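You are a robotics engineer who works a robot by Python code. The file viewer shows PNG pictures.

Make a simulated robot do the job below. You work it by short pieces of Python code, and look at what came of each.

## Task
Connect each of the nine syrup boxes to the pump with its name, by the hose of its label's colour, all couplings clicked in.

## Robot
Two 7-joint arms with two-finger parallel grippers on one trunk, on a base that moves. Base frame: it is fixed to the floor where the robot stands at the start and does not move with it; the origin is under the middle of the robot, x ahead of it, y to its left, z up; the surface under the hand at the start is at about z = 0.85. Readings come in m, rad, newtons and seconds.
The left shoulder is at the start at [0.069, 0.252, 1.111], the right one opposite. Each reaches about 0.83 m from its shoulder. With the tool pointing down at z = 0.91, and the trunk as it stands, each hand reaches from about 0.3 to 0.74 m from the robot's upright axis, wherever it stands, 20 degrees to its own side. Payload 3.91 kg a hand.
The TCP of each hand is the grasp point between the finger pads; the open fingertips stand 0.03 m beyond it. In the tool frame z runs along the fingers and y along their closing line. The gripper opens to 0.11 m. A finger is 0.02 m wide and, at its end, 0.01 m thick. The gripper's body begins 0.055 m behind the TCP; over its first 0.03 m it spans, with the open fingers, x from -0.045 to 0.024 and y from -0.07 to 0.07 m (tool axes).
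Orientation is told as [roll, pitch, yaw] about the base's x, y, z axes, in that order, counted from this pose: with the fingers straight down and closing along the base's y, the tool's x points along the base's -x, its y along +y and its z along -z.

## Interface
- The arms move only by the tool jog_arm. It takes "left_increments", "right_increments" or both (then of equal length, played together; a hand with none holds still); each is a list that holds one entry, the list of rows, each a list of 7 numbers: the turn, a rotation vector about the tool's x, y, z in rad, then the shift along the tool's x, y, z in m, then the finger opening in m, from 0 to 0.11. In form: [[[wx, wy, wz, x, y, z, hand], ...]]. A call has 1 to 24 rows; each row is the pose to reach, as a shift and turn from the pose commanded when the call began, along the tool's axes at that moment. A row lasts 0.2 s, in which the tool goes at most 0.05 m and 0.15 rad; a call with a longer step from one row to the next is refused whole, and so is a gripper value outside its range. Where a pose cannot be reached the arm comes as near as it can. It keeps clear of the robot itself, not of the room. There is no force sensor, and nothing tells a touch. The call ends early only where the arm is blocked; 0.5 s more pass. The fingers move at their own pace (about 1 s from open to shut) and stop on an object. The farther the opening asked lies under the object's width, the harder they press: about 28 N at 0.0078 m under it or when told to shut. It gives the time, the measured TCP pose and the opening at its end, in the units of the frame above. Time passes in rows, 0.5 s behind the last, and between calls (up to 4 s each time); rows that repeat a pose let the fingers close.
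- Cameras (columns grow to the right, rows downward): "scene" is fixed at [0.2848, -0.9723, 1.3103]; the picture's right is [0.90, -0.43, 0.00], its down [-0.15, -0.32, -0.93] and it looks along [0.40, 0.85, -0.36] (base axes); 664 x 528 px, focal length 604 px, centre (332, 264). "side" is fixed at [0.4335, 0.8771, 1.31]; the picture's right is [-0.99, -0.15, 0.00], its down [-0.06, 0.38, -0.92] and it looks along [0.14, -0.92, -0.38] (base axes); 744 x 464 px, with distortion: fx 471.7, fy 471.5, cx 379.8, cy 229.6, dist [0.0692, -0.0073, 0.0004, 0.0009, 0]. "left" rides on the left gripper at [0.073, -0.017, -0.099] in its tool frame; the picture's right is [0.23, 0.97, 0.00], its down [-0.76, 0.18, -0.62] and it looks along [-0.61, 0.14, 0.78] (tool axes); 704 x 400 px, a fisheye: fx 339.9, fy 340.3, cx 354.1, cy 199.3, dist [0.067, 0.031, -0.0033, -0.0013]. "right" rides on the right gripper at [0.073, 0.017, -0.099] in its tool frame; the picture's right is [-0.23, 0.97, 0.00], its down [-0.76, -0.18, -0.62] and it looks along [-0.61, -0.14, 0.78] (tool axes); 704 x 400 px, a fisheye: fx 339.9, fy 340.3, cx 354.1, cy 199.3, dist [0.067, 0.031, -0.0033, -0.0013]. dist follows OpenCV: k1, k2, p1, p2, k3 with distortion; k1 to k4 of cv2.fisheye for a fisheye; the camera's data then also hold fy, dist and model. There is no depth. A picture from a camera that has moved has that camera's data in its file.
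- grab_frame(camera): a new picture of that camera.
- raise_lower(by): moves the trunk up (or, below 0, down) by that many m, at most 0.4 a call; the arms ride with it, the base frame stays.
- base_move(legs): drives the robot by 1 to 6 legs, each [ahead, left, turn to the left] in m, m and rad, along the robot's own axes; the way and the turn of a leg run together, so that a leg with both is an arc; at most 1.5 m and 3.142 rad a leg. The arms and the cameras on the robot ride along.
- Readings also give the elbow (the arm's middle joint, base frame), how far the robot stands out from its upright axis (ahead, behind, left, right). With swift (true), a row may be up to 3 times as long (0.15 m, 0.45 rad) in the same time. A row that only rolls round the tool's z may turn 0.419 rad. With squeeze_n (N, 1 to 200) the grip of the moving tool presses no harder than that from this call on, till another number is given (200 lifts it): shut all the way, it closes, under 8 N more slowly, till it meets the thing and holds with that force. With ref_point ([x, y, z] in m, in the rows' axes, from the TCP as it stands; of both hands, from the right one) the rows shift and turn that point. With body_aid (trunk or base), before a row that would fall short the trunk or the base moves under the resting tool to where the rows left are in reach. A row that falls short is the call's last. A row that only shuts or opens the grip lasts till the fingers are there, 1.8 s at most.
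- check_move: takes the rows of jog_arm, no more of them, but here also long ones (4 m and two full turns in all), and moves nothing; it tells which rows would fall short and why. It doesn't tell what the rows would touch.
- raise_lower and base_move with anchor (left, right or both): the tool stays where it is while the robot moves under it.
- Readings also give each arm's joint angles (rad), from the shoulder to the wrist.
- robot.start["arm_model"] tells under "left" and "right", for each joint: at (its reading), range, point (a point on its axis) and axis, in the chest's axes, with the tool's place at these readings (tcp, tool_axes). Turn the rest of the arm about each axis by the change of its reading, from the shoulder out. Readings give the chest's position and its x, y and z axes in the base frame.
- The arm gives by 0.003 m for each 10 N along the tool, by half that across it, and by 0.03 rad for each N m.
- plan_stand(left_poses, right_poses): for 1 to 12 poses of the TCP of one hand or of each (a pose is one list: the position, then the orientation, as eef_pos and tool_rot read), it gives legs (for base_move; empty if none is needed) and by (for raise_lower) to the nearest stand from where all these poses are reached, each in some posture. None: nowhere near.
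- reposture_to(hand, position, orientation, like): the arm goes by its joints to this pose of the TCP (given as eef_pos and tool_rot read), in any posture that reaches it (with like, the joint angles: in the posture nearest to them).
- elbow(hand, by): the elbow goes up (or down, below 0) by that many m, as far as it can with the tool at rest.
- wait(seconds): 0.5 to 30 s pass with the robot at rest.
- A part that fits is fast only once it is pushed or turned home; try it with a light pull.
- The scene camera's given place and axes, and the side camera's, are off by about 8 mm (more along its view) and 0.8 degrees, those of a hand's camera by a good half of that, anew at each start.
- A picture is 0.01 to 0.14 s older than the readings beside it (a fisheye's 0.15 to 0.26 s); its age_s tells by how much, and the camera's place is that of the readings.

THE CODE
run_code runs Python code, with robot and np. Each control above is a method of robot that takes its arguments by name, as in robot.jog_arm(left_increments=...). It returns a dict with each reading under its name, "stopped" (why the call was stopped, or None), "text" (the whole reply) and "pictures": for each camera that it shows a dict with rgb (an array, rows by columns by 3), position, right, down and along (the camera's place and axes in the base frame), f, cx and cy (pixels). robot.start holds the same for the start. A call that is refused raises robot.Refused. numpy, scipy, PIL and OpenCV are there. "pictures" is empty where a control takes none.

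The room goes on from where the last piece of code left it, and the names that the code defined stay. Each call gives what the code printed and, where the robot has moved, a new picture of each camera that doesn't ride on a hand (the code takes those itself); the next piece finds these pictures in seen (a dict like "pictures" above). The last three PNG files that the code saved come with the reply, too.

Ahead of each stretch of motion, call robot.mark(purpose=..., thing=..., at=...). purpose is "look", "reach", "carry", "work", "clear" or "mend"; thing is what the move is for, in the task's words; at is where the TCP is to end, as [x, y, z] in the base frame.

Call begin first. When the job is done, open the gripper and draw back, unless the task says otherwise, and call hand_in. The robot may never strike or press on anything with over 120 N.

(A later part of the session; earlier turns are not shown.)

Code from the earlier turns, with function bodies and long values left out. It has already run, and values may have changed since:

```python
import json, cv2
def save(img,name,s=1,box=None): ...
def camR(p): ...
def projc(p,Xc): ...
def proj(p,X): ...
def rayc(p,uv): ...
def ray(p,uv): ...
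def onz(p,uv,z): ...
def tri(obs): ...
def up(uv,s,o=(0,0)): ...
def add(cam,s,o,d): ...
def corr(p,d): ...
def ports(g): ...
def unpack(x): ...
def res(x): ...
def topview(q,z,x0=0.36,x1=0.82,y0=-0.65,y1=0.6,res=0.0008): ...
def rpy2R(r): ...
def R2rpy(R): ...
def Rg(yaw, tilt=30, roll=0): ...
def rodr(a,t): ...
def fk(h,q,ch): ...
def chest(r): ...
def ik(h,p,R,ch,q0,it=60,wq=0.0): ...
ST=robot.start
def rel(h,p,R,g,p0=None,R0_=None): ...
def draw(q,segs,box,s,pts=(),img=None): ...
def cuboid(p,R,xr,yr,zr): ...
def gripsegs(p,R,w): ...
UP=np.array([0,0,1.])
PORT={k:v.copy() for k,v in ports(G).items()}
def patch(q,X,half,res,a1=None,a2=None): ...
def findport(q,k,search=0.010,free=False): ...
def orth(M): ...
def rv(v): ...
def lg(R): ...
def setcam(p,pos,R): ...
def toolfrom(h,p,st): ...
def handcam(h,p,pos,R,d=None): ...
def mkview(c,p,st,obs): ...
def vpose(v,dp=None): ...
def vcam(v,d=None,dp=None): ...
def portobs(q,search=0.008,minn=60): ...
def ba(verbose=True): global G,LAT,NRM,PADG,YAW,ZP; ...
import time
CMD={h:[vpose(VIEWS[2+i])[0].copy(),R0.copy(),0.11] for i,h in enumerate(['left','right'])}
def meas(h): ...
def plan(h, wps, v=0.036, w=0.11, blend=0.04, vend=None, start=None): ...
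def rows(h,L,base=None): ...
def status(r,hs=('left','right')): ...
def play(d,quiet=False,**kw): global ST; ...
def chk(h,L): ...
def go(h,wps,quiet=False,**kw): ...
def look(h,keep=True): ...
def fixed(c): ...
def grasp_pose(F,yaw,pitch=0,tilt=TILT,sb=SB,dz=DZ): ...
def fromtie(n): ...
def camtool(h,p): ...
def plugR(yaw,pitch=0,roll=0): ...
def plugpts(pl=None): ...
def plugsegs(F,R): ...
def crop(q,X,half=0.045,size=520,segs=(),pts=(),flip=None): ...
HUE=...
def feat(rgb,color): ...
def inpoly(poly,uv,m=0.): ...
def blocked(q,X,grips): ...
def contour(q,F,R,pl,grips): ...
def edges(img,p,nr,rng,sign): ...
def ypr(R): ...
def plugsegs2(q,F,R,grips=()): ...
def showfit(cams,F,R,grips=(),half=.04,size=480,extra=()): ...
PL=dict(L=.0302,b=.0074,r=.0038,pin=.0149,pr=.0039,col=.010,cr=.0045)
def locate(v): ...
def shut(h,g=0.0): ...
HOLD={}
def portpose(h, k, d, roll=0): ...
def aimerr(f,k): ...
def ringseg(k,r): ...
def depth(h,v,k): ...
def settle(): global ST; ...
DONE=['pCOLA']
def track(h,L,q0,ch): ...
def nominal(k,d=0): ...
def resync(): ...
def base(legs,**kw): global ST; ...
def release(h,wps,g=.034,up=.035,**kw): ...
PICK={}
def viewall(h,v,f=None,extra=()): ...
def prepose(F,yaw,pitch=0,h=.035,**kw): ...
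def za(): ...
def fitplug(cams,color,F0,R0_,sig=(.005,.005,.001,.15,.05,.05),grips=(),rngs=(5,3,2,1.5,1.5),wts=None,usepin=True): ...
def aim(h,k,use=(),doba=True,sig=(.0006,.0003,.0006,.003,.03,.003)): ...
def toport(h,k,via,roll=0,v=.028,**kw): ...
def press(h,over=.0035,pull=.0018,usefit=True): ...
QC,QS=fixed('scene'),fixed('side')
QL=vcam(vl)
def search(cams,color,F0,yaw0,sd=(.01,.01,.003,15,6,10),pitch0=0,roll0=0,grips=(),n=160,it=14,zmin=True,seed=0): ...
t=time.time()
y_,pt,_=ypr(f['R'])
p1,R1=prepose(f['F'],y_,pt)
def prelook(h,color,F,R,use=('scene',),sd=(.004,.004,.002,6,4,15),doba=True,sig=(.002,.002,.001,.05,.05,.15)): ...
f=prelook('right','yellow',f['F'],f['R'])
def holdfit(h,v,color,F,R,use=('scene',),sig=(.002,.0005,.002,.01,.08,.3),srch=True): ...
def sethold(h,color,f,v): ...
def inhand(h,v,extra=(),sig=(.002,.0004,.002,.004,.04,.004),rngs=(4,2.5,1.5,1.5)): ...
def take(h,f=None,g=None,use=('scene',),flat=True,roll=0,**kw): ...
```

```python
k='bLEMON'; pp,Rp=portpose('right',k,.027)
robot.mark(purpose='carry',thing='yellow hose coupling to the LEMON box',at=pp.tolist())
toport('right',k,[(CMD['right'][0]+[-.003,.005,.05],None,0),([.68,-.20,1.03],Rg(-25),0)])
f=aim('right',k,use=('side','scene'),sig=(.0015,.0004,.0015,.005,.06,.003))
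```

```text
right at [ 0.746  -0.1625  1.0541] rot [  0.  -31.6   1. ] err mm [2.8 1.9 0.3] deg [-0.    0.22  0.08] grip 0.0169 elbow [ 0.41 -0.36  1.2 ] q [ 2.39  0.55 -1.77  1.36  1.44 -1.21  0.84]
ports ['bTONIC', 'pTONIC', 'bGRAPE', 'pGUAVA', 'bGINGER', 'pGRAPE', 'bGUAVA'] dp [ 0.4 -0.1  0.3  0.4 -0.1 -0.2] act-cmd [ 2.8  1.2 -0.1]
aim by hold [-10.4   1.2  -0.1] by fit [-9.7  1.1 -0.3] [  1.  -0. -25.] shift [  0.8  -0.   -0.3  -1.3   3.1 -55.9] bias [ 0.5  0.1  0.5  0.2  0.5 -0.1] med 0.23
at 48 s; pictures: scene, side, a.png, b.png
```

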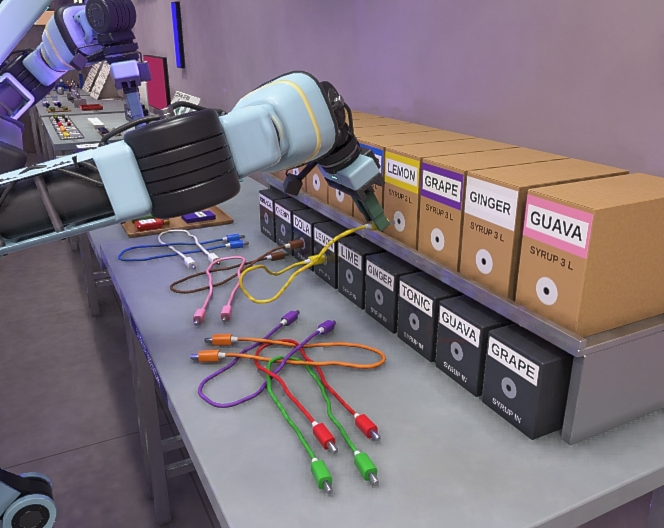

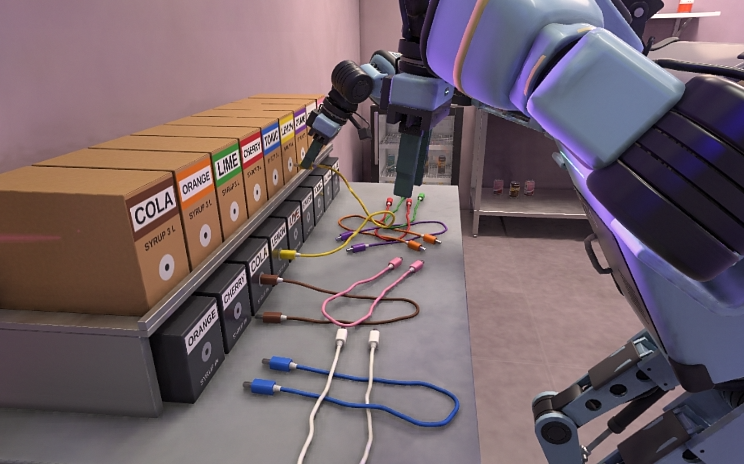

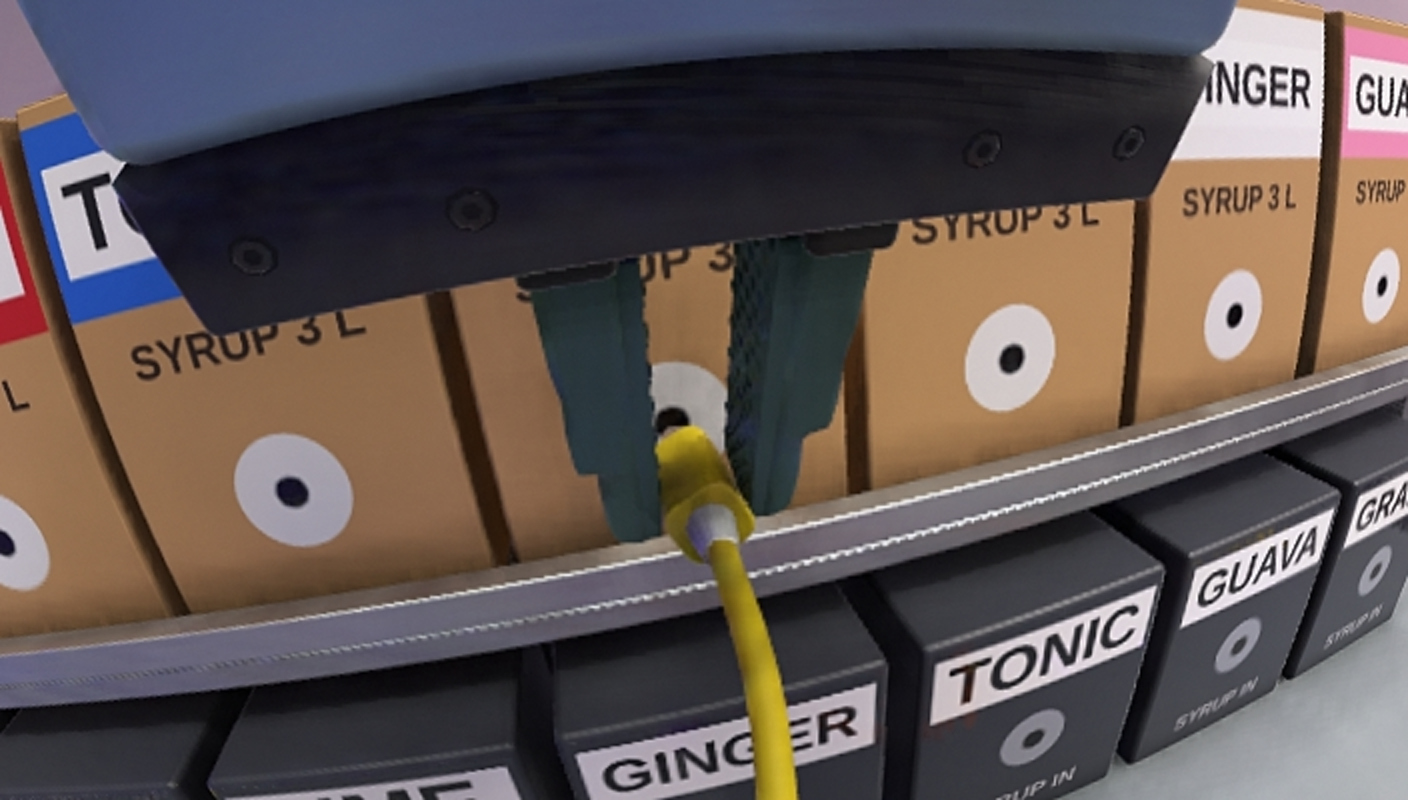

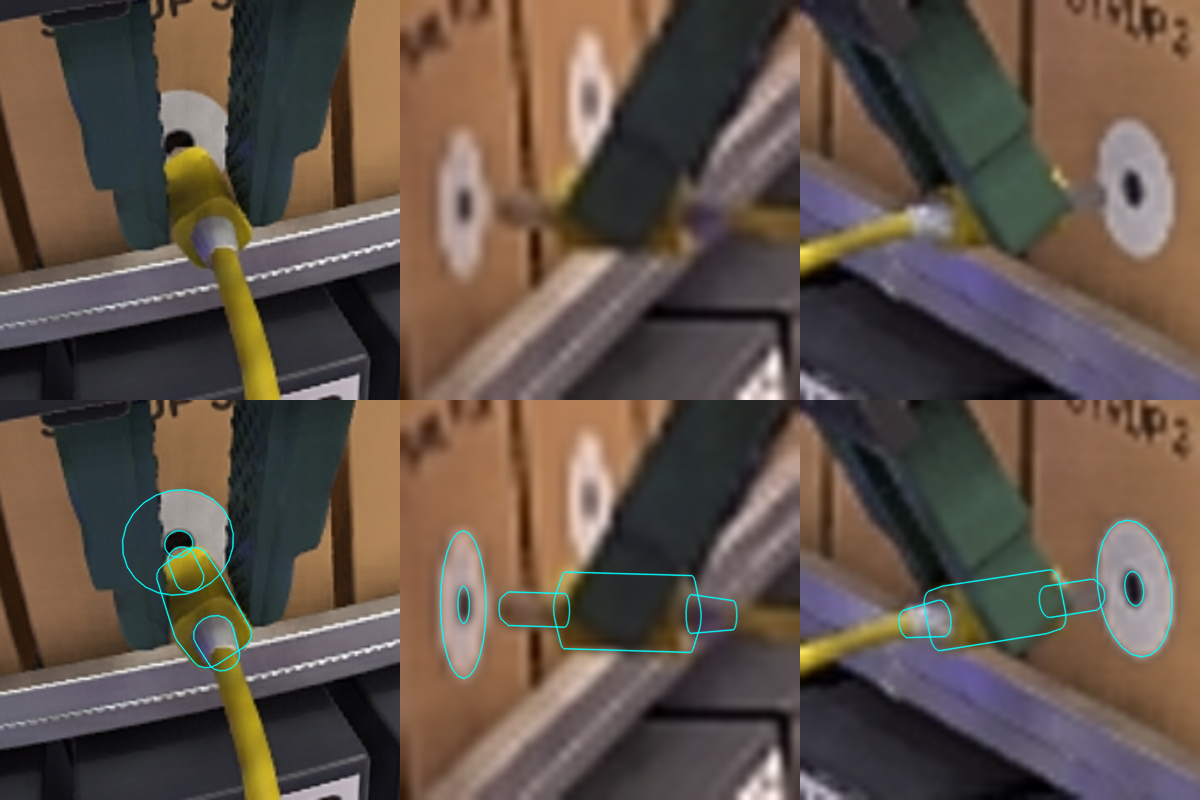

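```python
press('right')
vl=locate(look('left',False)); save(np.vstack([topview(x,.854) for x in (vcam(vl),fixed('scene'))]),'c.png')
```

```text
hold [-12.2  -0.1  35.1] tilt 31.6 roll -25
pressed: reading from seat [0.1 1.1 0.8]
pulled: reading [-0.2  1.1  0.3] face by ports [-0.8  0.4  0.3] ['bTONIC', 'bGRAPE', 'pGUAVA', 'bGINGER'] slip [ 0.   0.   0.2 -0.4  2.6 10.9] grip 0.0165
at 51 s; pictures: scene, side, b.png, c.png
```

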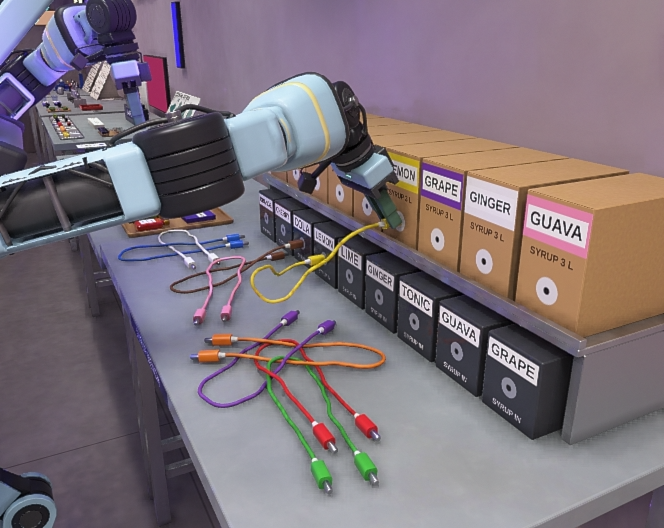

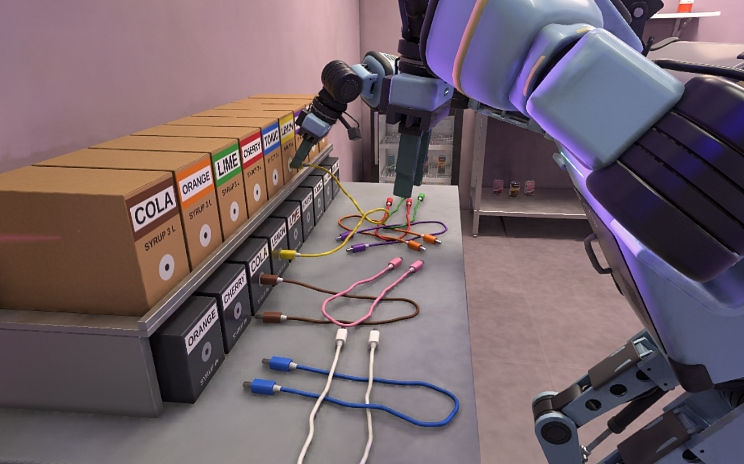

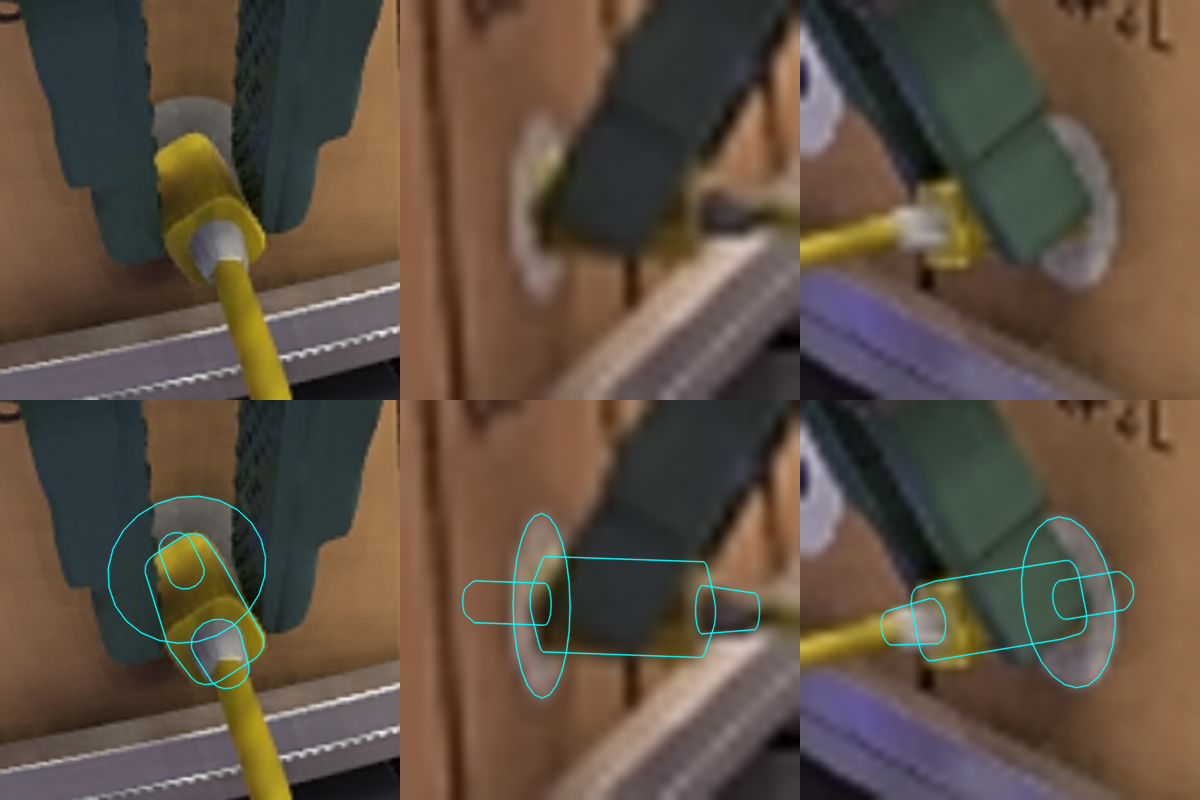

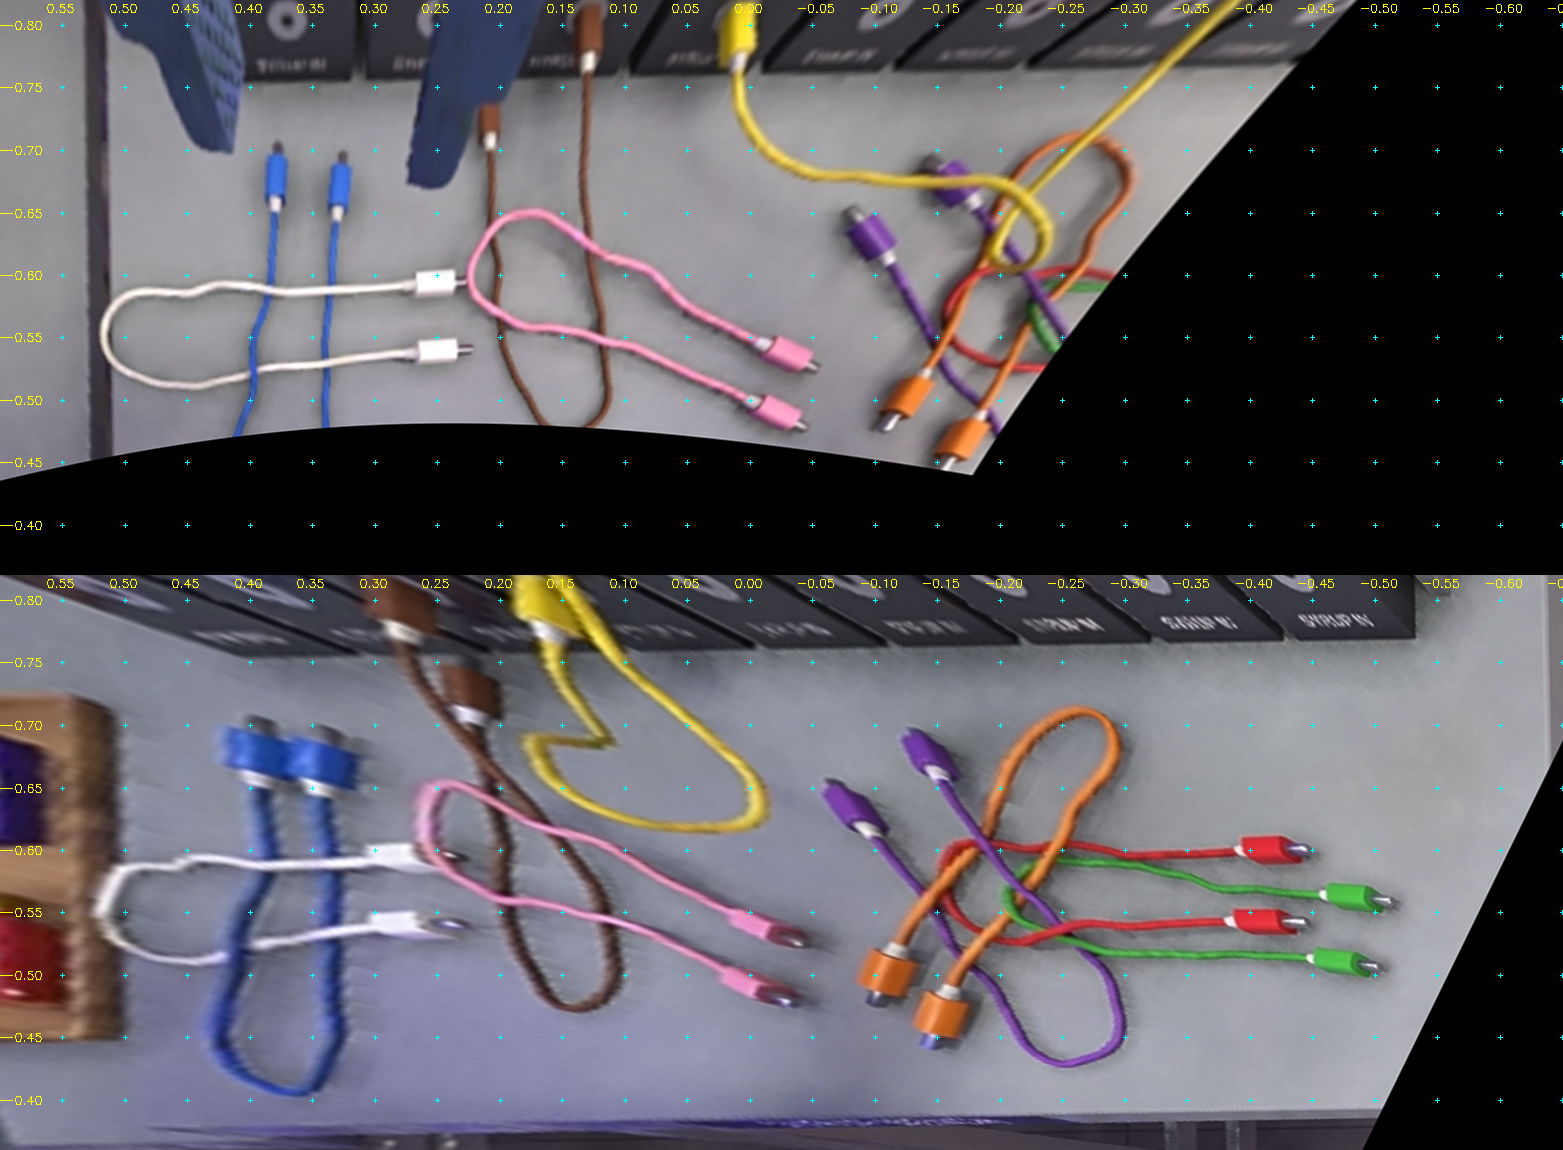

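```python
DONE.append('bLEMON')
def cmask(q,color):
    a=cv2.resize(q['rgb'],None,fx=2,fy=2,interpolation=cv2.INTER_CUBIC); hsv=cv2.cvtColor(a,cv2.COLOR_RGB2HSV_FULL).astype(float)
    H,S,V=hsv[...,0]*360/256,hsv[...,1]/255,hsv[...,2]/255; inh=lambda a,b:((H-a)%360)<=((b-a)%360)
    m={'yellow':inh(40,66)&(S>.45)&(V>.3),'green':inh(95,140)&(S>.42)&(V>.3),'red':inh(345,8)&(S>.55)&(V>.35),'orange':inh(15,32)&(S>.62)&(V>.5),
       'purple':inh(258,290)&(S>.52)&(V>.22),'blue':inh(208,232)&(S>.55)&(V>.3),'pink':inh(315,350)&(S>.27)&(S<.6)&(V>.6),'brown':inh(0,22)&(S>.4)&(V<.58)&(V>.15),'white':(S<.2)&(V>.74)}[color]
    return cv2.dilate(m.astype(np.uint8),np.ones((3,3),np.uint8))>0
_g=np.stack(np.meshgrid(np.arange(.39,.79,.004),np.arange(-.63,.55,.004),np.arange(.854,1.06,.004),indexing='ij'),-1).reshape(-1,3)
def cloud(color,cams,need=None):
    X=_g
    for q in cams:
        m=cmask(q,color); uv=((proj(q,X)+.5)*2).astype(int); ok=(uv[:,0]>=0)&(uv[:,1]>=0)&(uv[:,0]<m.shape[1])&(uv[:,1]<m.shape[0])
        X=X[ok]; uv=uv[ok]; X=X[m[uv[:,1],uv[:,0]]]
    return X
def gripdist(h,p,R,g,X):
    Y=(X-p)@R; s=-1 if h=='left' else 1
    box=lambda lo,hi:np.linalg.norm(np.maximum(np.maximum(np.array(lo)-Y,Y-np.array(hi)),0),axis=1)
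    def cap(a,b,r):
        a=np.array(a);b=np.array(b); t=np.clip((Y-a)@(b-a)/((b-a)@(b-a)),0,1); return np.maximum(np.linalg.norm(Y-a-t[:,None]*(b-a),axis=1)-r,0)
    return dict(finger=np.minimum(box((-.01,g/2,-.055),(.01,g/2+.013,.029)),box((-.01,-g/2-.013,-.055),(.01,-g/2,.029))),
      body=np.minimum(box((-.024,-.062,-.10),(.024,.062,-.055)),box((-.045,-.025,-.10),(0,.025,-.058))),wrist=cap((0,0,-.12),(0,0,-.2),.042),cam=np.minimum(cap((.08,s*.019,-.108),(.09,s*.021,-.12),.018),cap((.03,0,-.14),(.085,s*.02,-.125),.01)))
def clear(h,L,clouds):
    for c,X in clouds.items():
        if len(X)==0: continue
        ds=[{k:v.min() for k,v in gripdist(h,p,R,g,X).items()} for p,R,g in L]
        print(c,{k:(round(min(d[k] for d in ds)*1e3),int(np.argmin([d[k] for d in ds]))) for k in ds[0]},'of',len(L))
RGBC={**HUE,'white':(255,255,255)}
def plotclouds(clouds,y0=-.63,y1=.55,s=1300):
    W=int((y1-y0)*s); top=np.full((int(.44*s),W,3),70,np.uint8); fr=np.full((int(.24*s),W,3),50,np.uint8)
    for y in np.arange(np.ceil(y0*20)/20,y1,.05):
        u=int((y1-y)*s); top[:,u]=95; fr[:,u]=75; cv2.putText(top,'%.2f'%y,(u-16,12),0,.4,(255,255,0),1)
    for x in np.arange(.4,.81,.05): r=int((.82-x)*s); top[r]=95; cv2.putText(top,'%.2f'%x,(2,r),0,.4,(255,255,0),1)
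    for z in np.arange(.85,1.06,.05): r=int((1.08-z)*s); fr[r]=75; cv2.putText(fr,'%.2f'%z,(2,r),0,.4,(255,255,0),1)
    for k,X in PORT.items():
        cv2.circle(fr,(int((y1-X[1])*s),int((1.08-X[2])*s)),8,(200,200,200),1); cv2.circle(top,(int((y1-X[1])*s),int((.82-X[0])*s)),4,(200,200,200),1)
    for c,X in clouds.items():
        for x in X: cv2.circle(top,(int((y1-x[1])*s),int((.82-x[0])*s)),2,RGBC[c],-1); cv2.circle(fr,(int((y1-x[1])*s),int((1.08-x[2])*s)),2,RGBC[c],-1)
    return np.vstack([top,fr])
QC,QS,QL=fixed('scene'),fixed('side'),vcam(vl)
t=time.time(); CL={c:cloud(c,[QC,QS,QL]) for c in ['yellow','purple','pink','brown']}; print(time.time()-t,{c:len(x) for c,x in CL.items()})
save(plotclouds(CL),'a.png')
fs={}
for n,F,yw in [('p1',[.686,-.143,za()],35),('p2',[.642,-.083,za()],35)]:
    f=search([QC,QS],'purple',F,yw,n=100,it=10); fs[n]=f; print(n,f['F'],ypr(f['R']),f['score'])
    pg,R=grasp_pose(f['F'],ypr(f['R'])[0]); clear('right',[(pg+UP*z,R,.03) for z in (0,.035,.07)],{'yellow':CL['yellow']})
clear('right',[(*nominal('pLIME',d),.015) for d in (0,.03,.06)],{'yellow':CL['yellow']})
clear('right',[(*nominal('pGINGER',d),.015) for d in (0,.03,.06)],{'yellow':CL['yellow']})
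```

```text
3.6923062801361084 {'yellow': 875, 'purple': 66, 'pink': 638, 'brown': 410}
p1 [ 0.6803 -0.1453  0.8579] [37.8 -8.9 14.2] -0.15919076325036732
yellow {'finger': (0, 2), 'body': (0, 0), 'wrist': (32, 0), 'cam': (60, 0)} of 3
p2 [ 0.6394 -0.0823  0.8582] [39.2 -1.6 14.9] 0.08735555439229281
yellow {'finger': (0, 0), 'body': (0, 0), 'wrist': (10, 0), 'cam': (57, 0)} of 3
yellow {'finger': (21, 2), 'body': (0, 2), 'wrist': (32, 2), 'cam': (14, 0)} of 3
yellow {'finger': (0, 2), 'body': (0, 0), 'wrist': (0, 0), 'cam': (19, 0)} of 3
at 51 s; pictures: a.png
```

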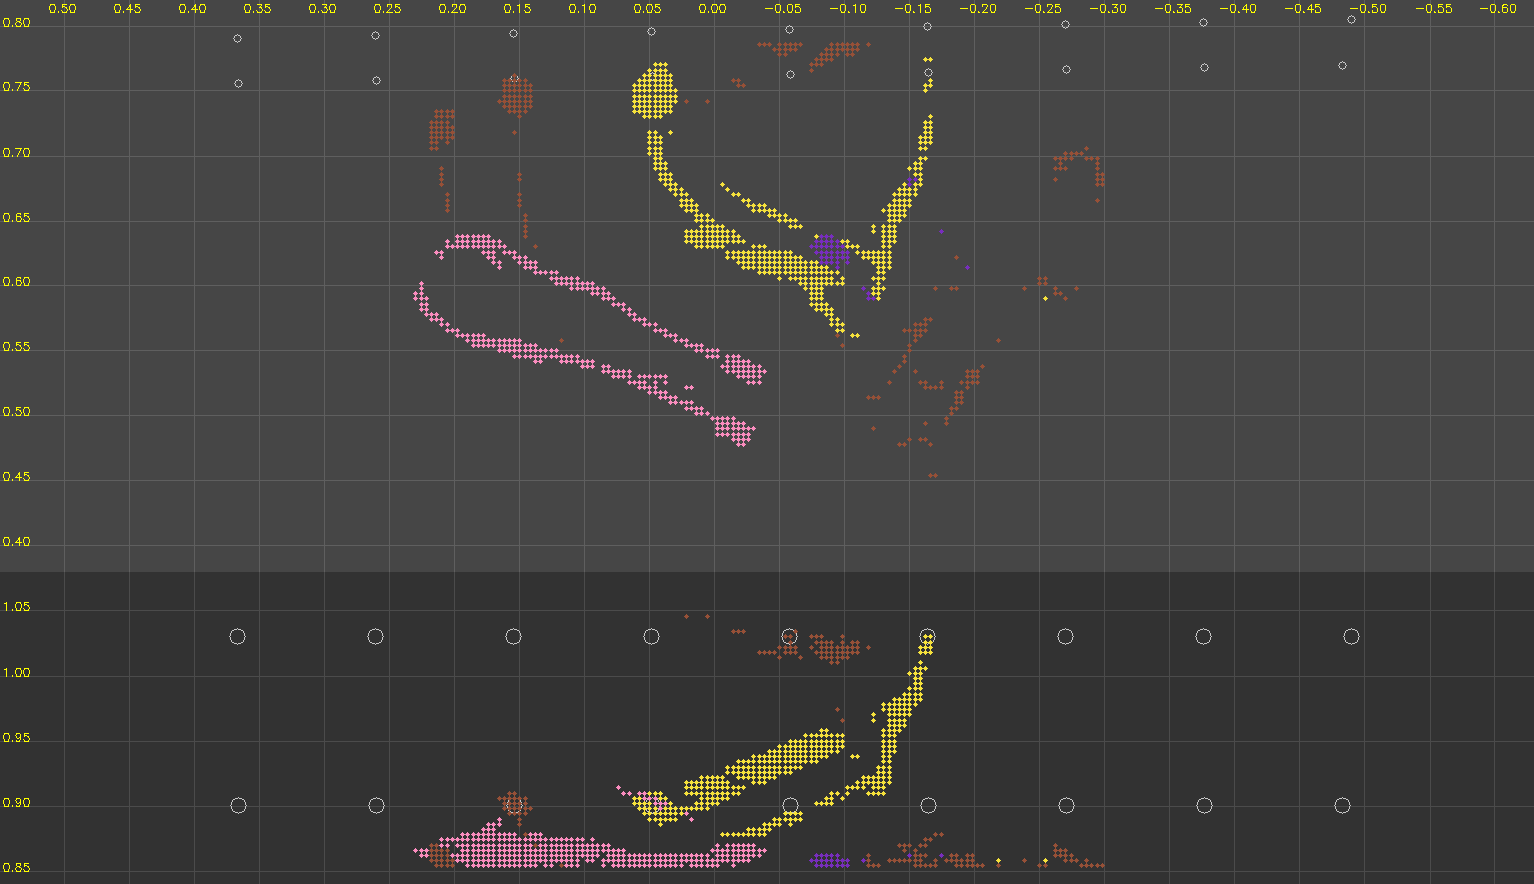

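```python
robot.mark(purpose='clear',thing='yellow hose coupling',at=[.63,-.29,1.04])
play({'right':release('right',[([.68,-.24,1.09],Rg(10),.03),([.63,-.29,1.04],Rg(25,25),.03)],g=.032)})
vr=locate(look('right',False)); QR=vcam(vr); vl=locate(look('left',False)); QC,QS,QL=fixed('scene'),fixed('side'),vcam(vl)
save(QR['rgb'][::-1,::-1],'a.png',2); save(QL['rgb'][::-1,::-1],'b.png',4,(350,120,704,400))
```

```text
right at [ 0.6315 -0.2884  1.0428] rot [ -0.1 -24.9  25.1] err mm [1.5 1.6 2.8] deg [-0.15  0.08  0.05] grip 0.0309 elbow [ 0.3  -0.49  1.17] q [ 2.41  1.06 -1.7   1.74  1.65 -1.28  0.25]
at 54 s; pictures: scene, side, a.png, b.png
```

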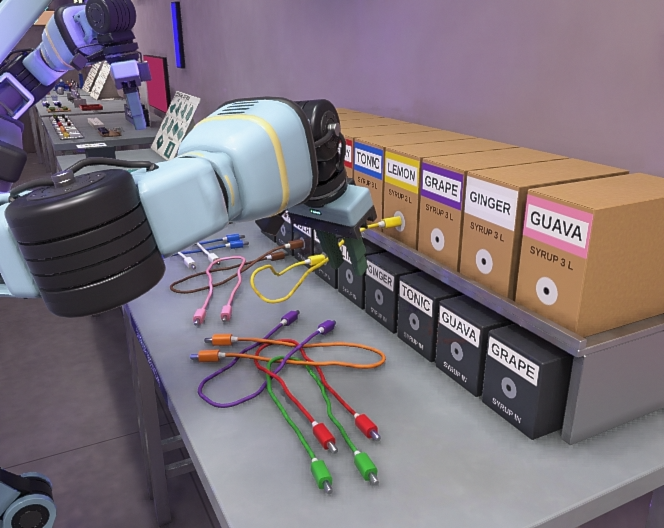

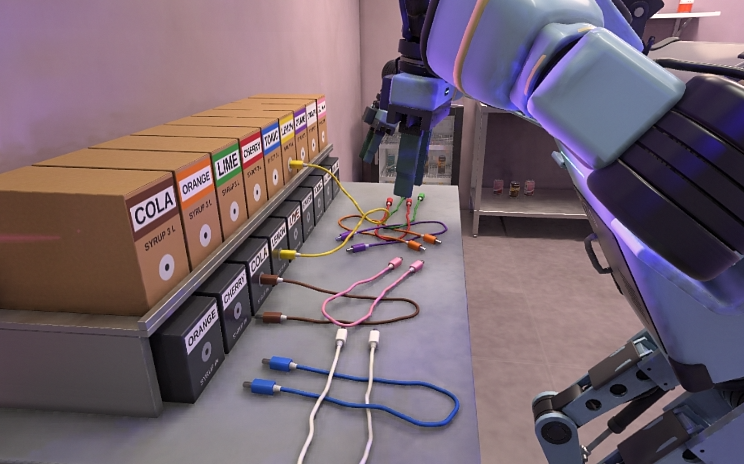

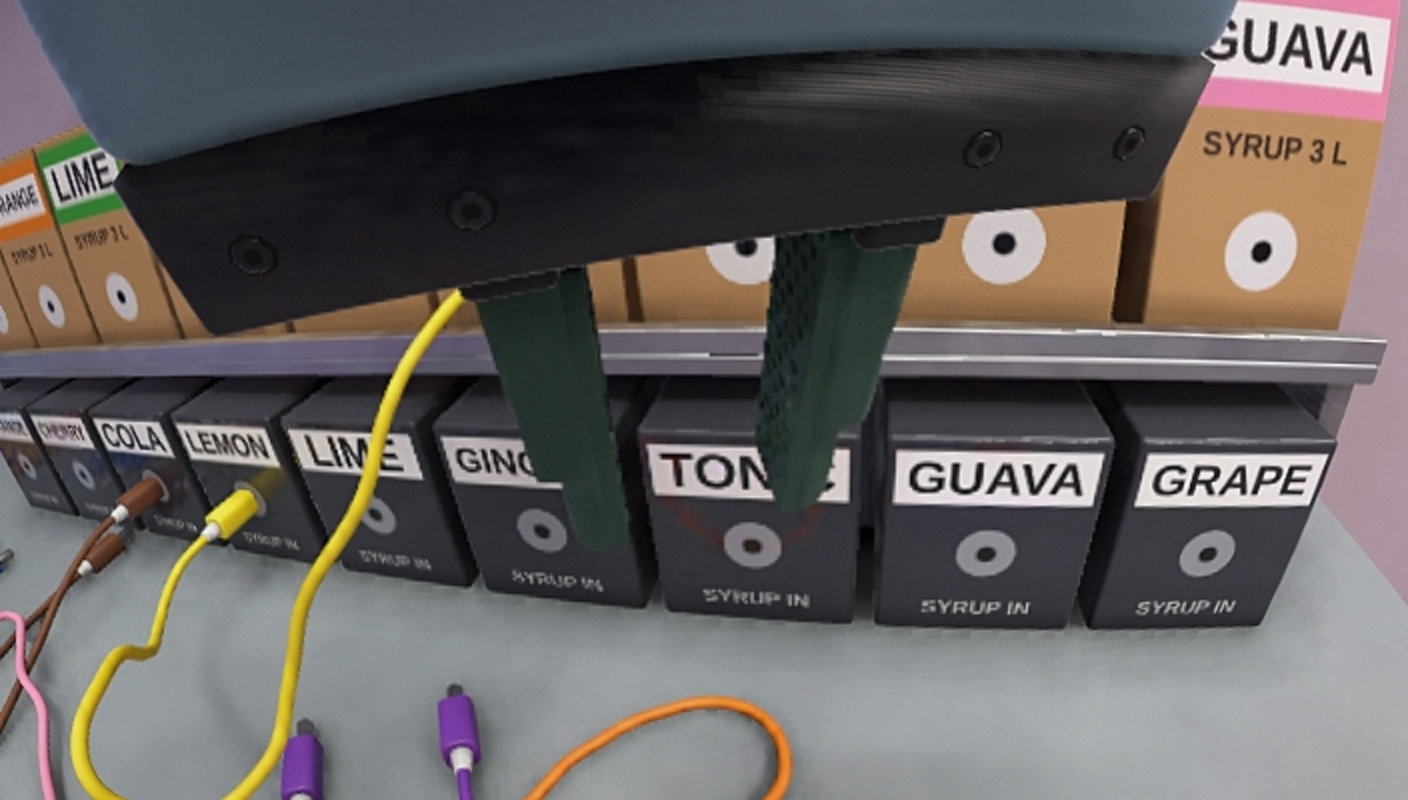

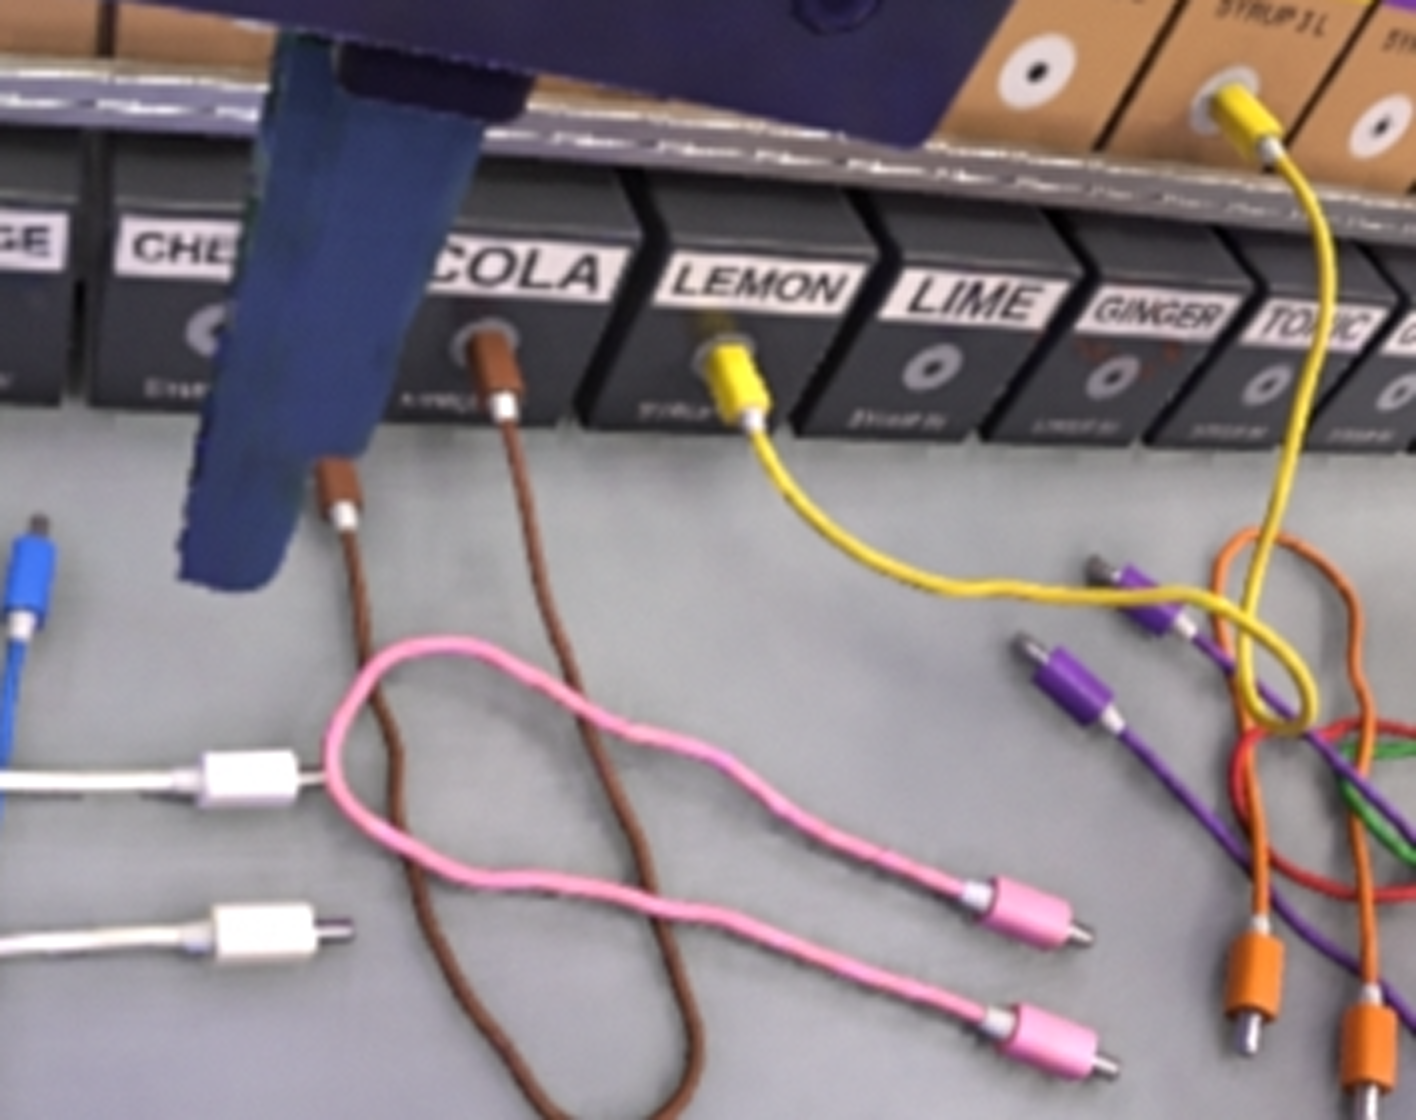

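```python
f=fitplug([QR,QC,QL],'purple',np.array([.682,-.145,za()]),plugR(36,-5),sig=(.005,.005,.002,.1,.1,.1)); print(f['F'],ypr(f['R']),f['med'])
y_,pt,_=ypr(f['R']); pg,R1=grasp_pose(f['F'],y_,pt); p1=pg-R1[:,2]*.036+[0,0,.002]
L=plan('right',[(p1-R1[:,2]*.05+[0,-.025,0],R1,.03),(p1,R1,.03)],v=.025)
CL['yellow']=cloud('yellow',[QC,QS,QL]); clear('right',L+[(pg,R1,.03)],{'yellow':CL['yellow']}); print(chk('right',L))
robot.mark(purpose='reach',thing='purple hose coupling',at=pg.tolist())
play({'right':L})
f=prelook('right','purple',f['F'],f['R'],use=('scene',QL),sd=(.002,.002,.001,3,3,5))
```

```text
[ 0.6807 -0.1459  0.8582] [35.  -6.8  1.2] 0.13297994950825937
yellow {'finger': (9, 8), 'body': (0, 9), 'wrist': (19, 9), 'cam': (83, 9)} of 10
every row is in reach
right at [ 0.651  -0.1675  0.9199] rot [  0.  -23.4  35. ] err mm [ 3.   1.3 -0.6] deg [ 0.13 -0.19 -0.05] grip 0.0309 elbow [ 0.38 -0.43  1.14] q [ 2.21  0.8  -1.81  1.72  1.51 -1.03  0.33]
ports ['pORANGE', 'pTONIC'] dp [ 0.  -0.9  0.3 -0.7 -0.1 -0. ] act-cmd [ 2.5 -0.1 -0.6]
search [ 0.6804 -0.1457  0.858 ] [35.3 -9.2  1.3] 0.04
plug [ 0.6803 -0.1459  0.8583] [34.7 -7.4  3.6] sd [ 0.4  0.1  0.3  6.8 11.3 35.7] med 0.14 za 0.8581
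at 57 s; pictures: scene, side, a.png, b.png
```

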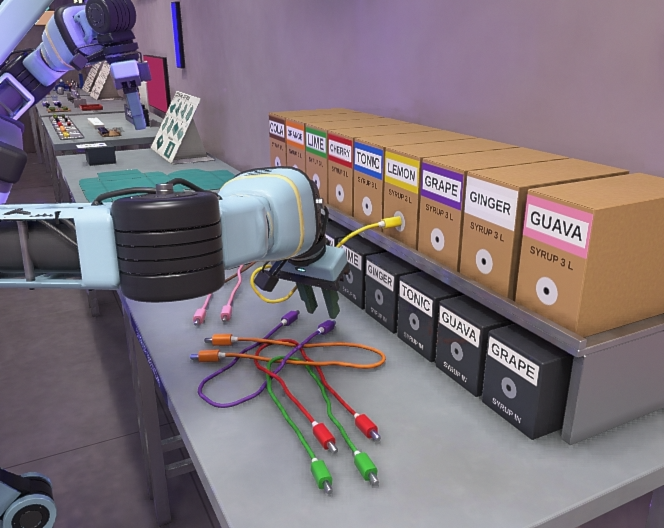

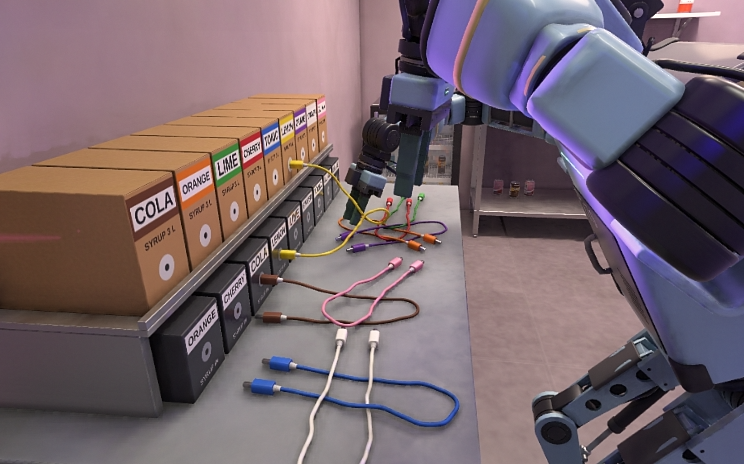

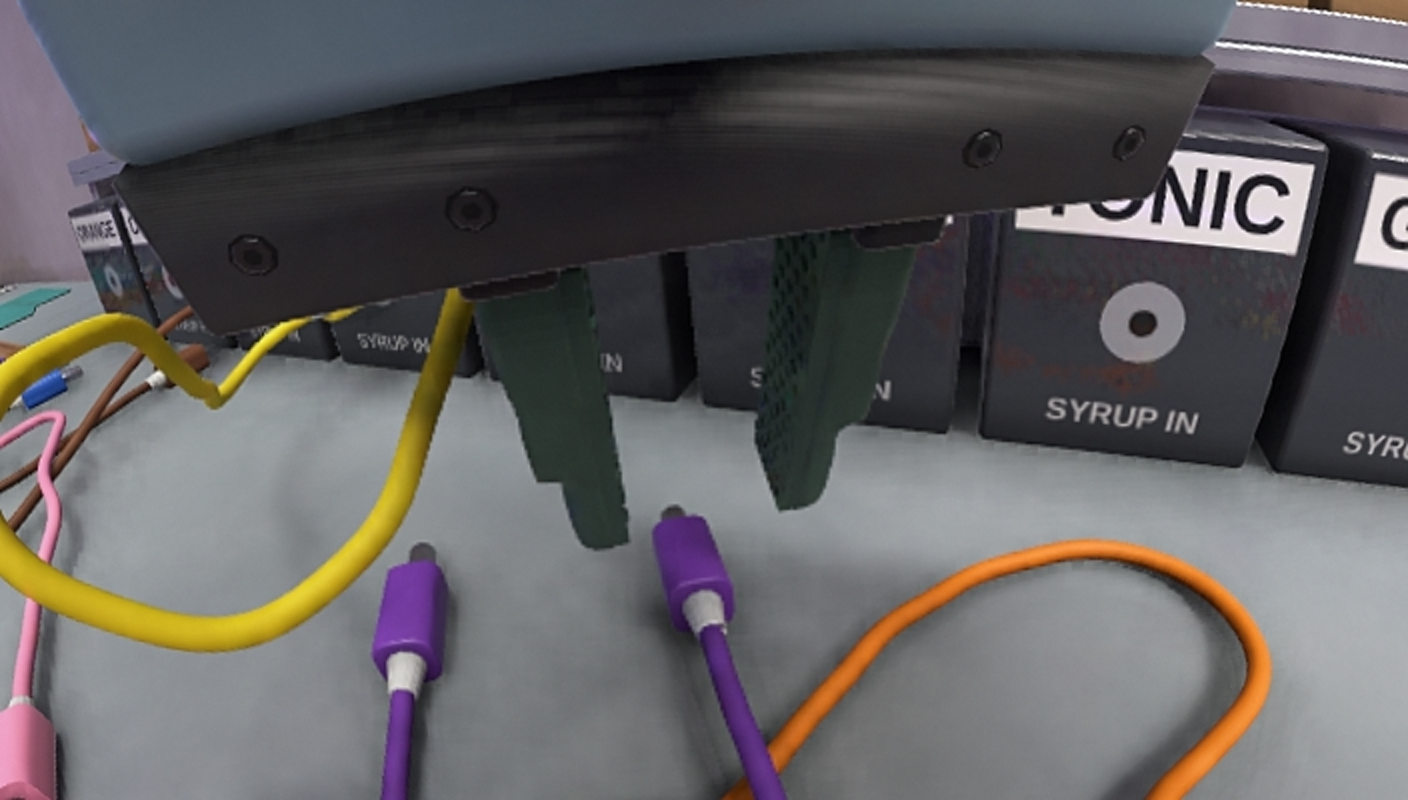

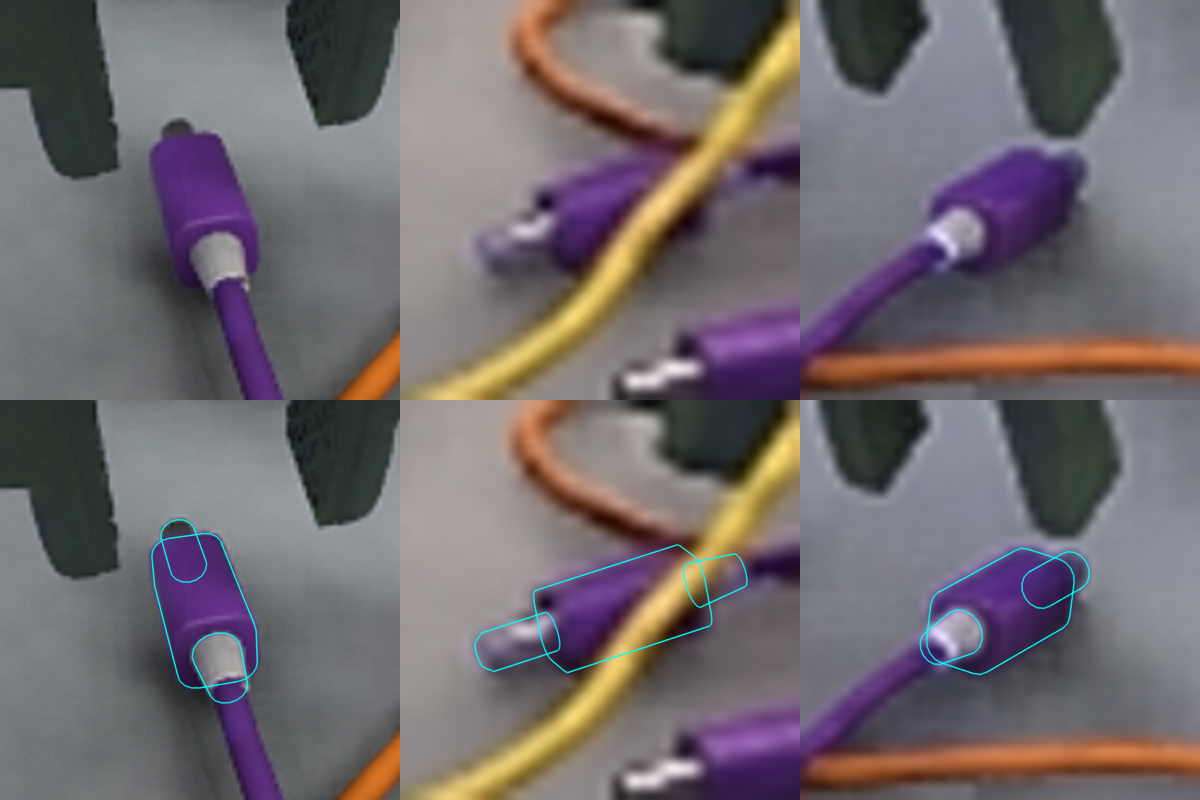

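```python
v=take('right',flat=False,dz=-.0015)
assert .0140<ST['right_grip_width']<.0185
k='pGRAPE'; pp,Rp=portpose('right',k,.027)
robot.mark(purpose='carry',thing='purple hose coupling to the GRAPE pump',at=pp.tolist())
p,R,_=CMD['right']
toport('right',k,[(p-R[:,2]*.035+[0,-.01,0],None,0),([.655,-.27,.95],Rg(15,28),0),([.665,-.42,.945],Rg(0),0)],v=.025)
f=aim('right',k,use=('scene',),sig=(.0012,.0004,.0012,.005,.05,.003))
```

```text
right at [ 0.6596 -0.1596  0.887 ] rot [  0.2 -22.9  34.8] err mm [2.7 0.7 0.1] deg [ 0.28 -0.12  0.2 ] grip 0.0151 elbow [ 0.39 -0.42  1.12] q [ 2.14  0.75 -1.81  1.66  1.48 -0.99  0.33]
tcp-aim [-0.4 -0.2  0.3] ['pTONIC']
plug [ 0.6799 -0.146   0.8586] [35.1 -7.2  0.6] shift [-0.5 -0.1  0.3  2.1  3.2  6.9] med 0.17
hold [-12.6  -0.1  35.6] tilt 30.0 roll 0
right at [ 0.7145 -0.4809  0.9259] rot [  0.1 -30.    0.9] err mm [2.2 2.  1. ] deg [ 0.05 -0.   -0.01] grip 0.0151 elbow [ 0.31 -0.49  1.12] q [ 2.17  1.06 -1.78  1.18  1.61 -0.95  0.11]
ports ['pGUAVA'] dp [ 0.8 -1.6  0.3  0.  -0.1 -0.3] act-cmd [3.3 0.  0.4]
aim by hold [-10.    0.    0.4] by fit [-9.7 -0.1  0.4] [0.9 0.3 0.1] shift [ 0.4 -0.1 -0.1 -0.1  4.5  0.2] bias [ 0.7  0.5  0.2 -0. ] med 0.19
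at 63 s; pictures: scene, side, a.png, b.png
```

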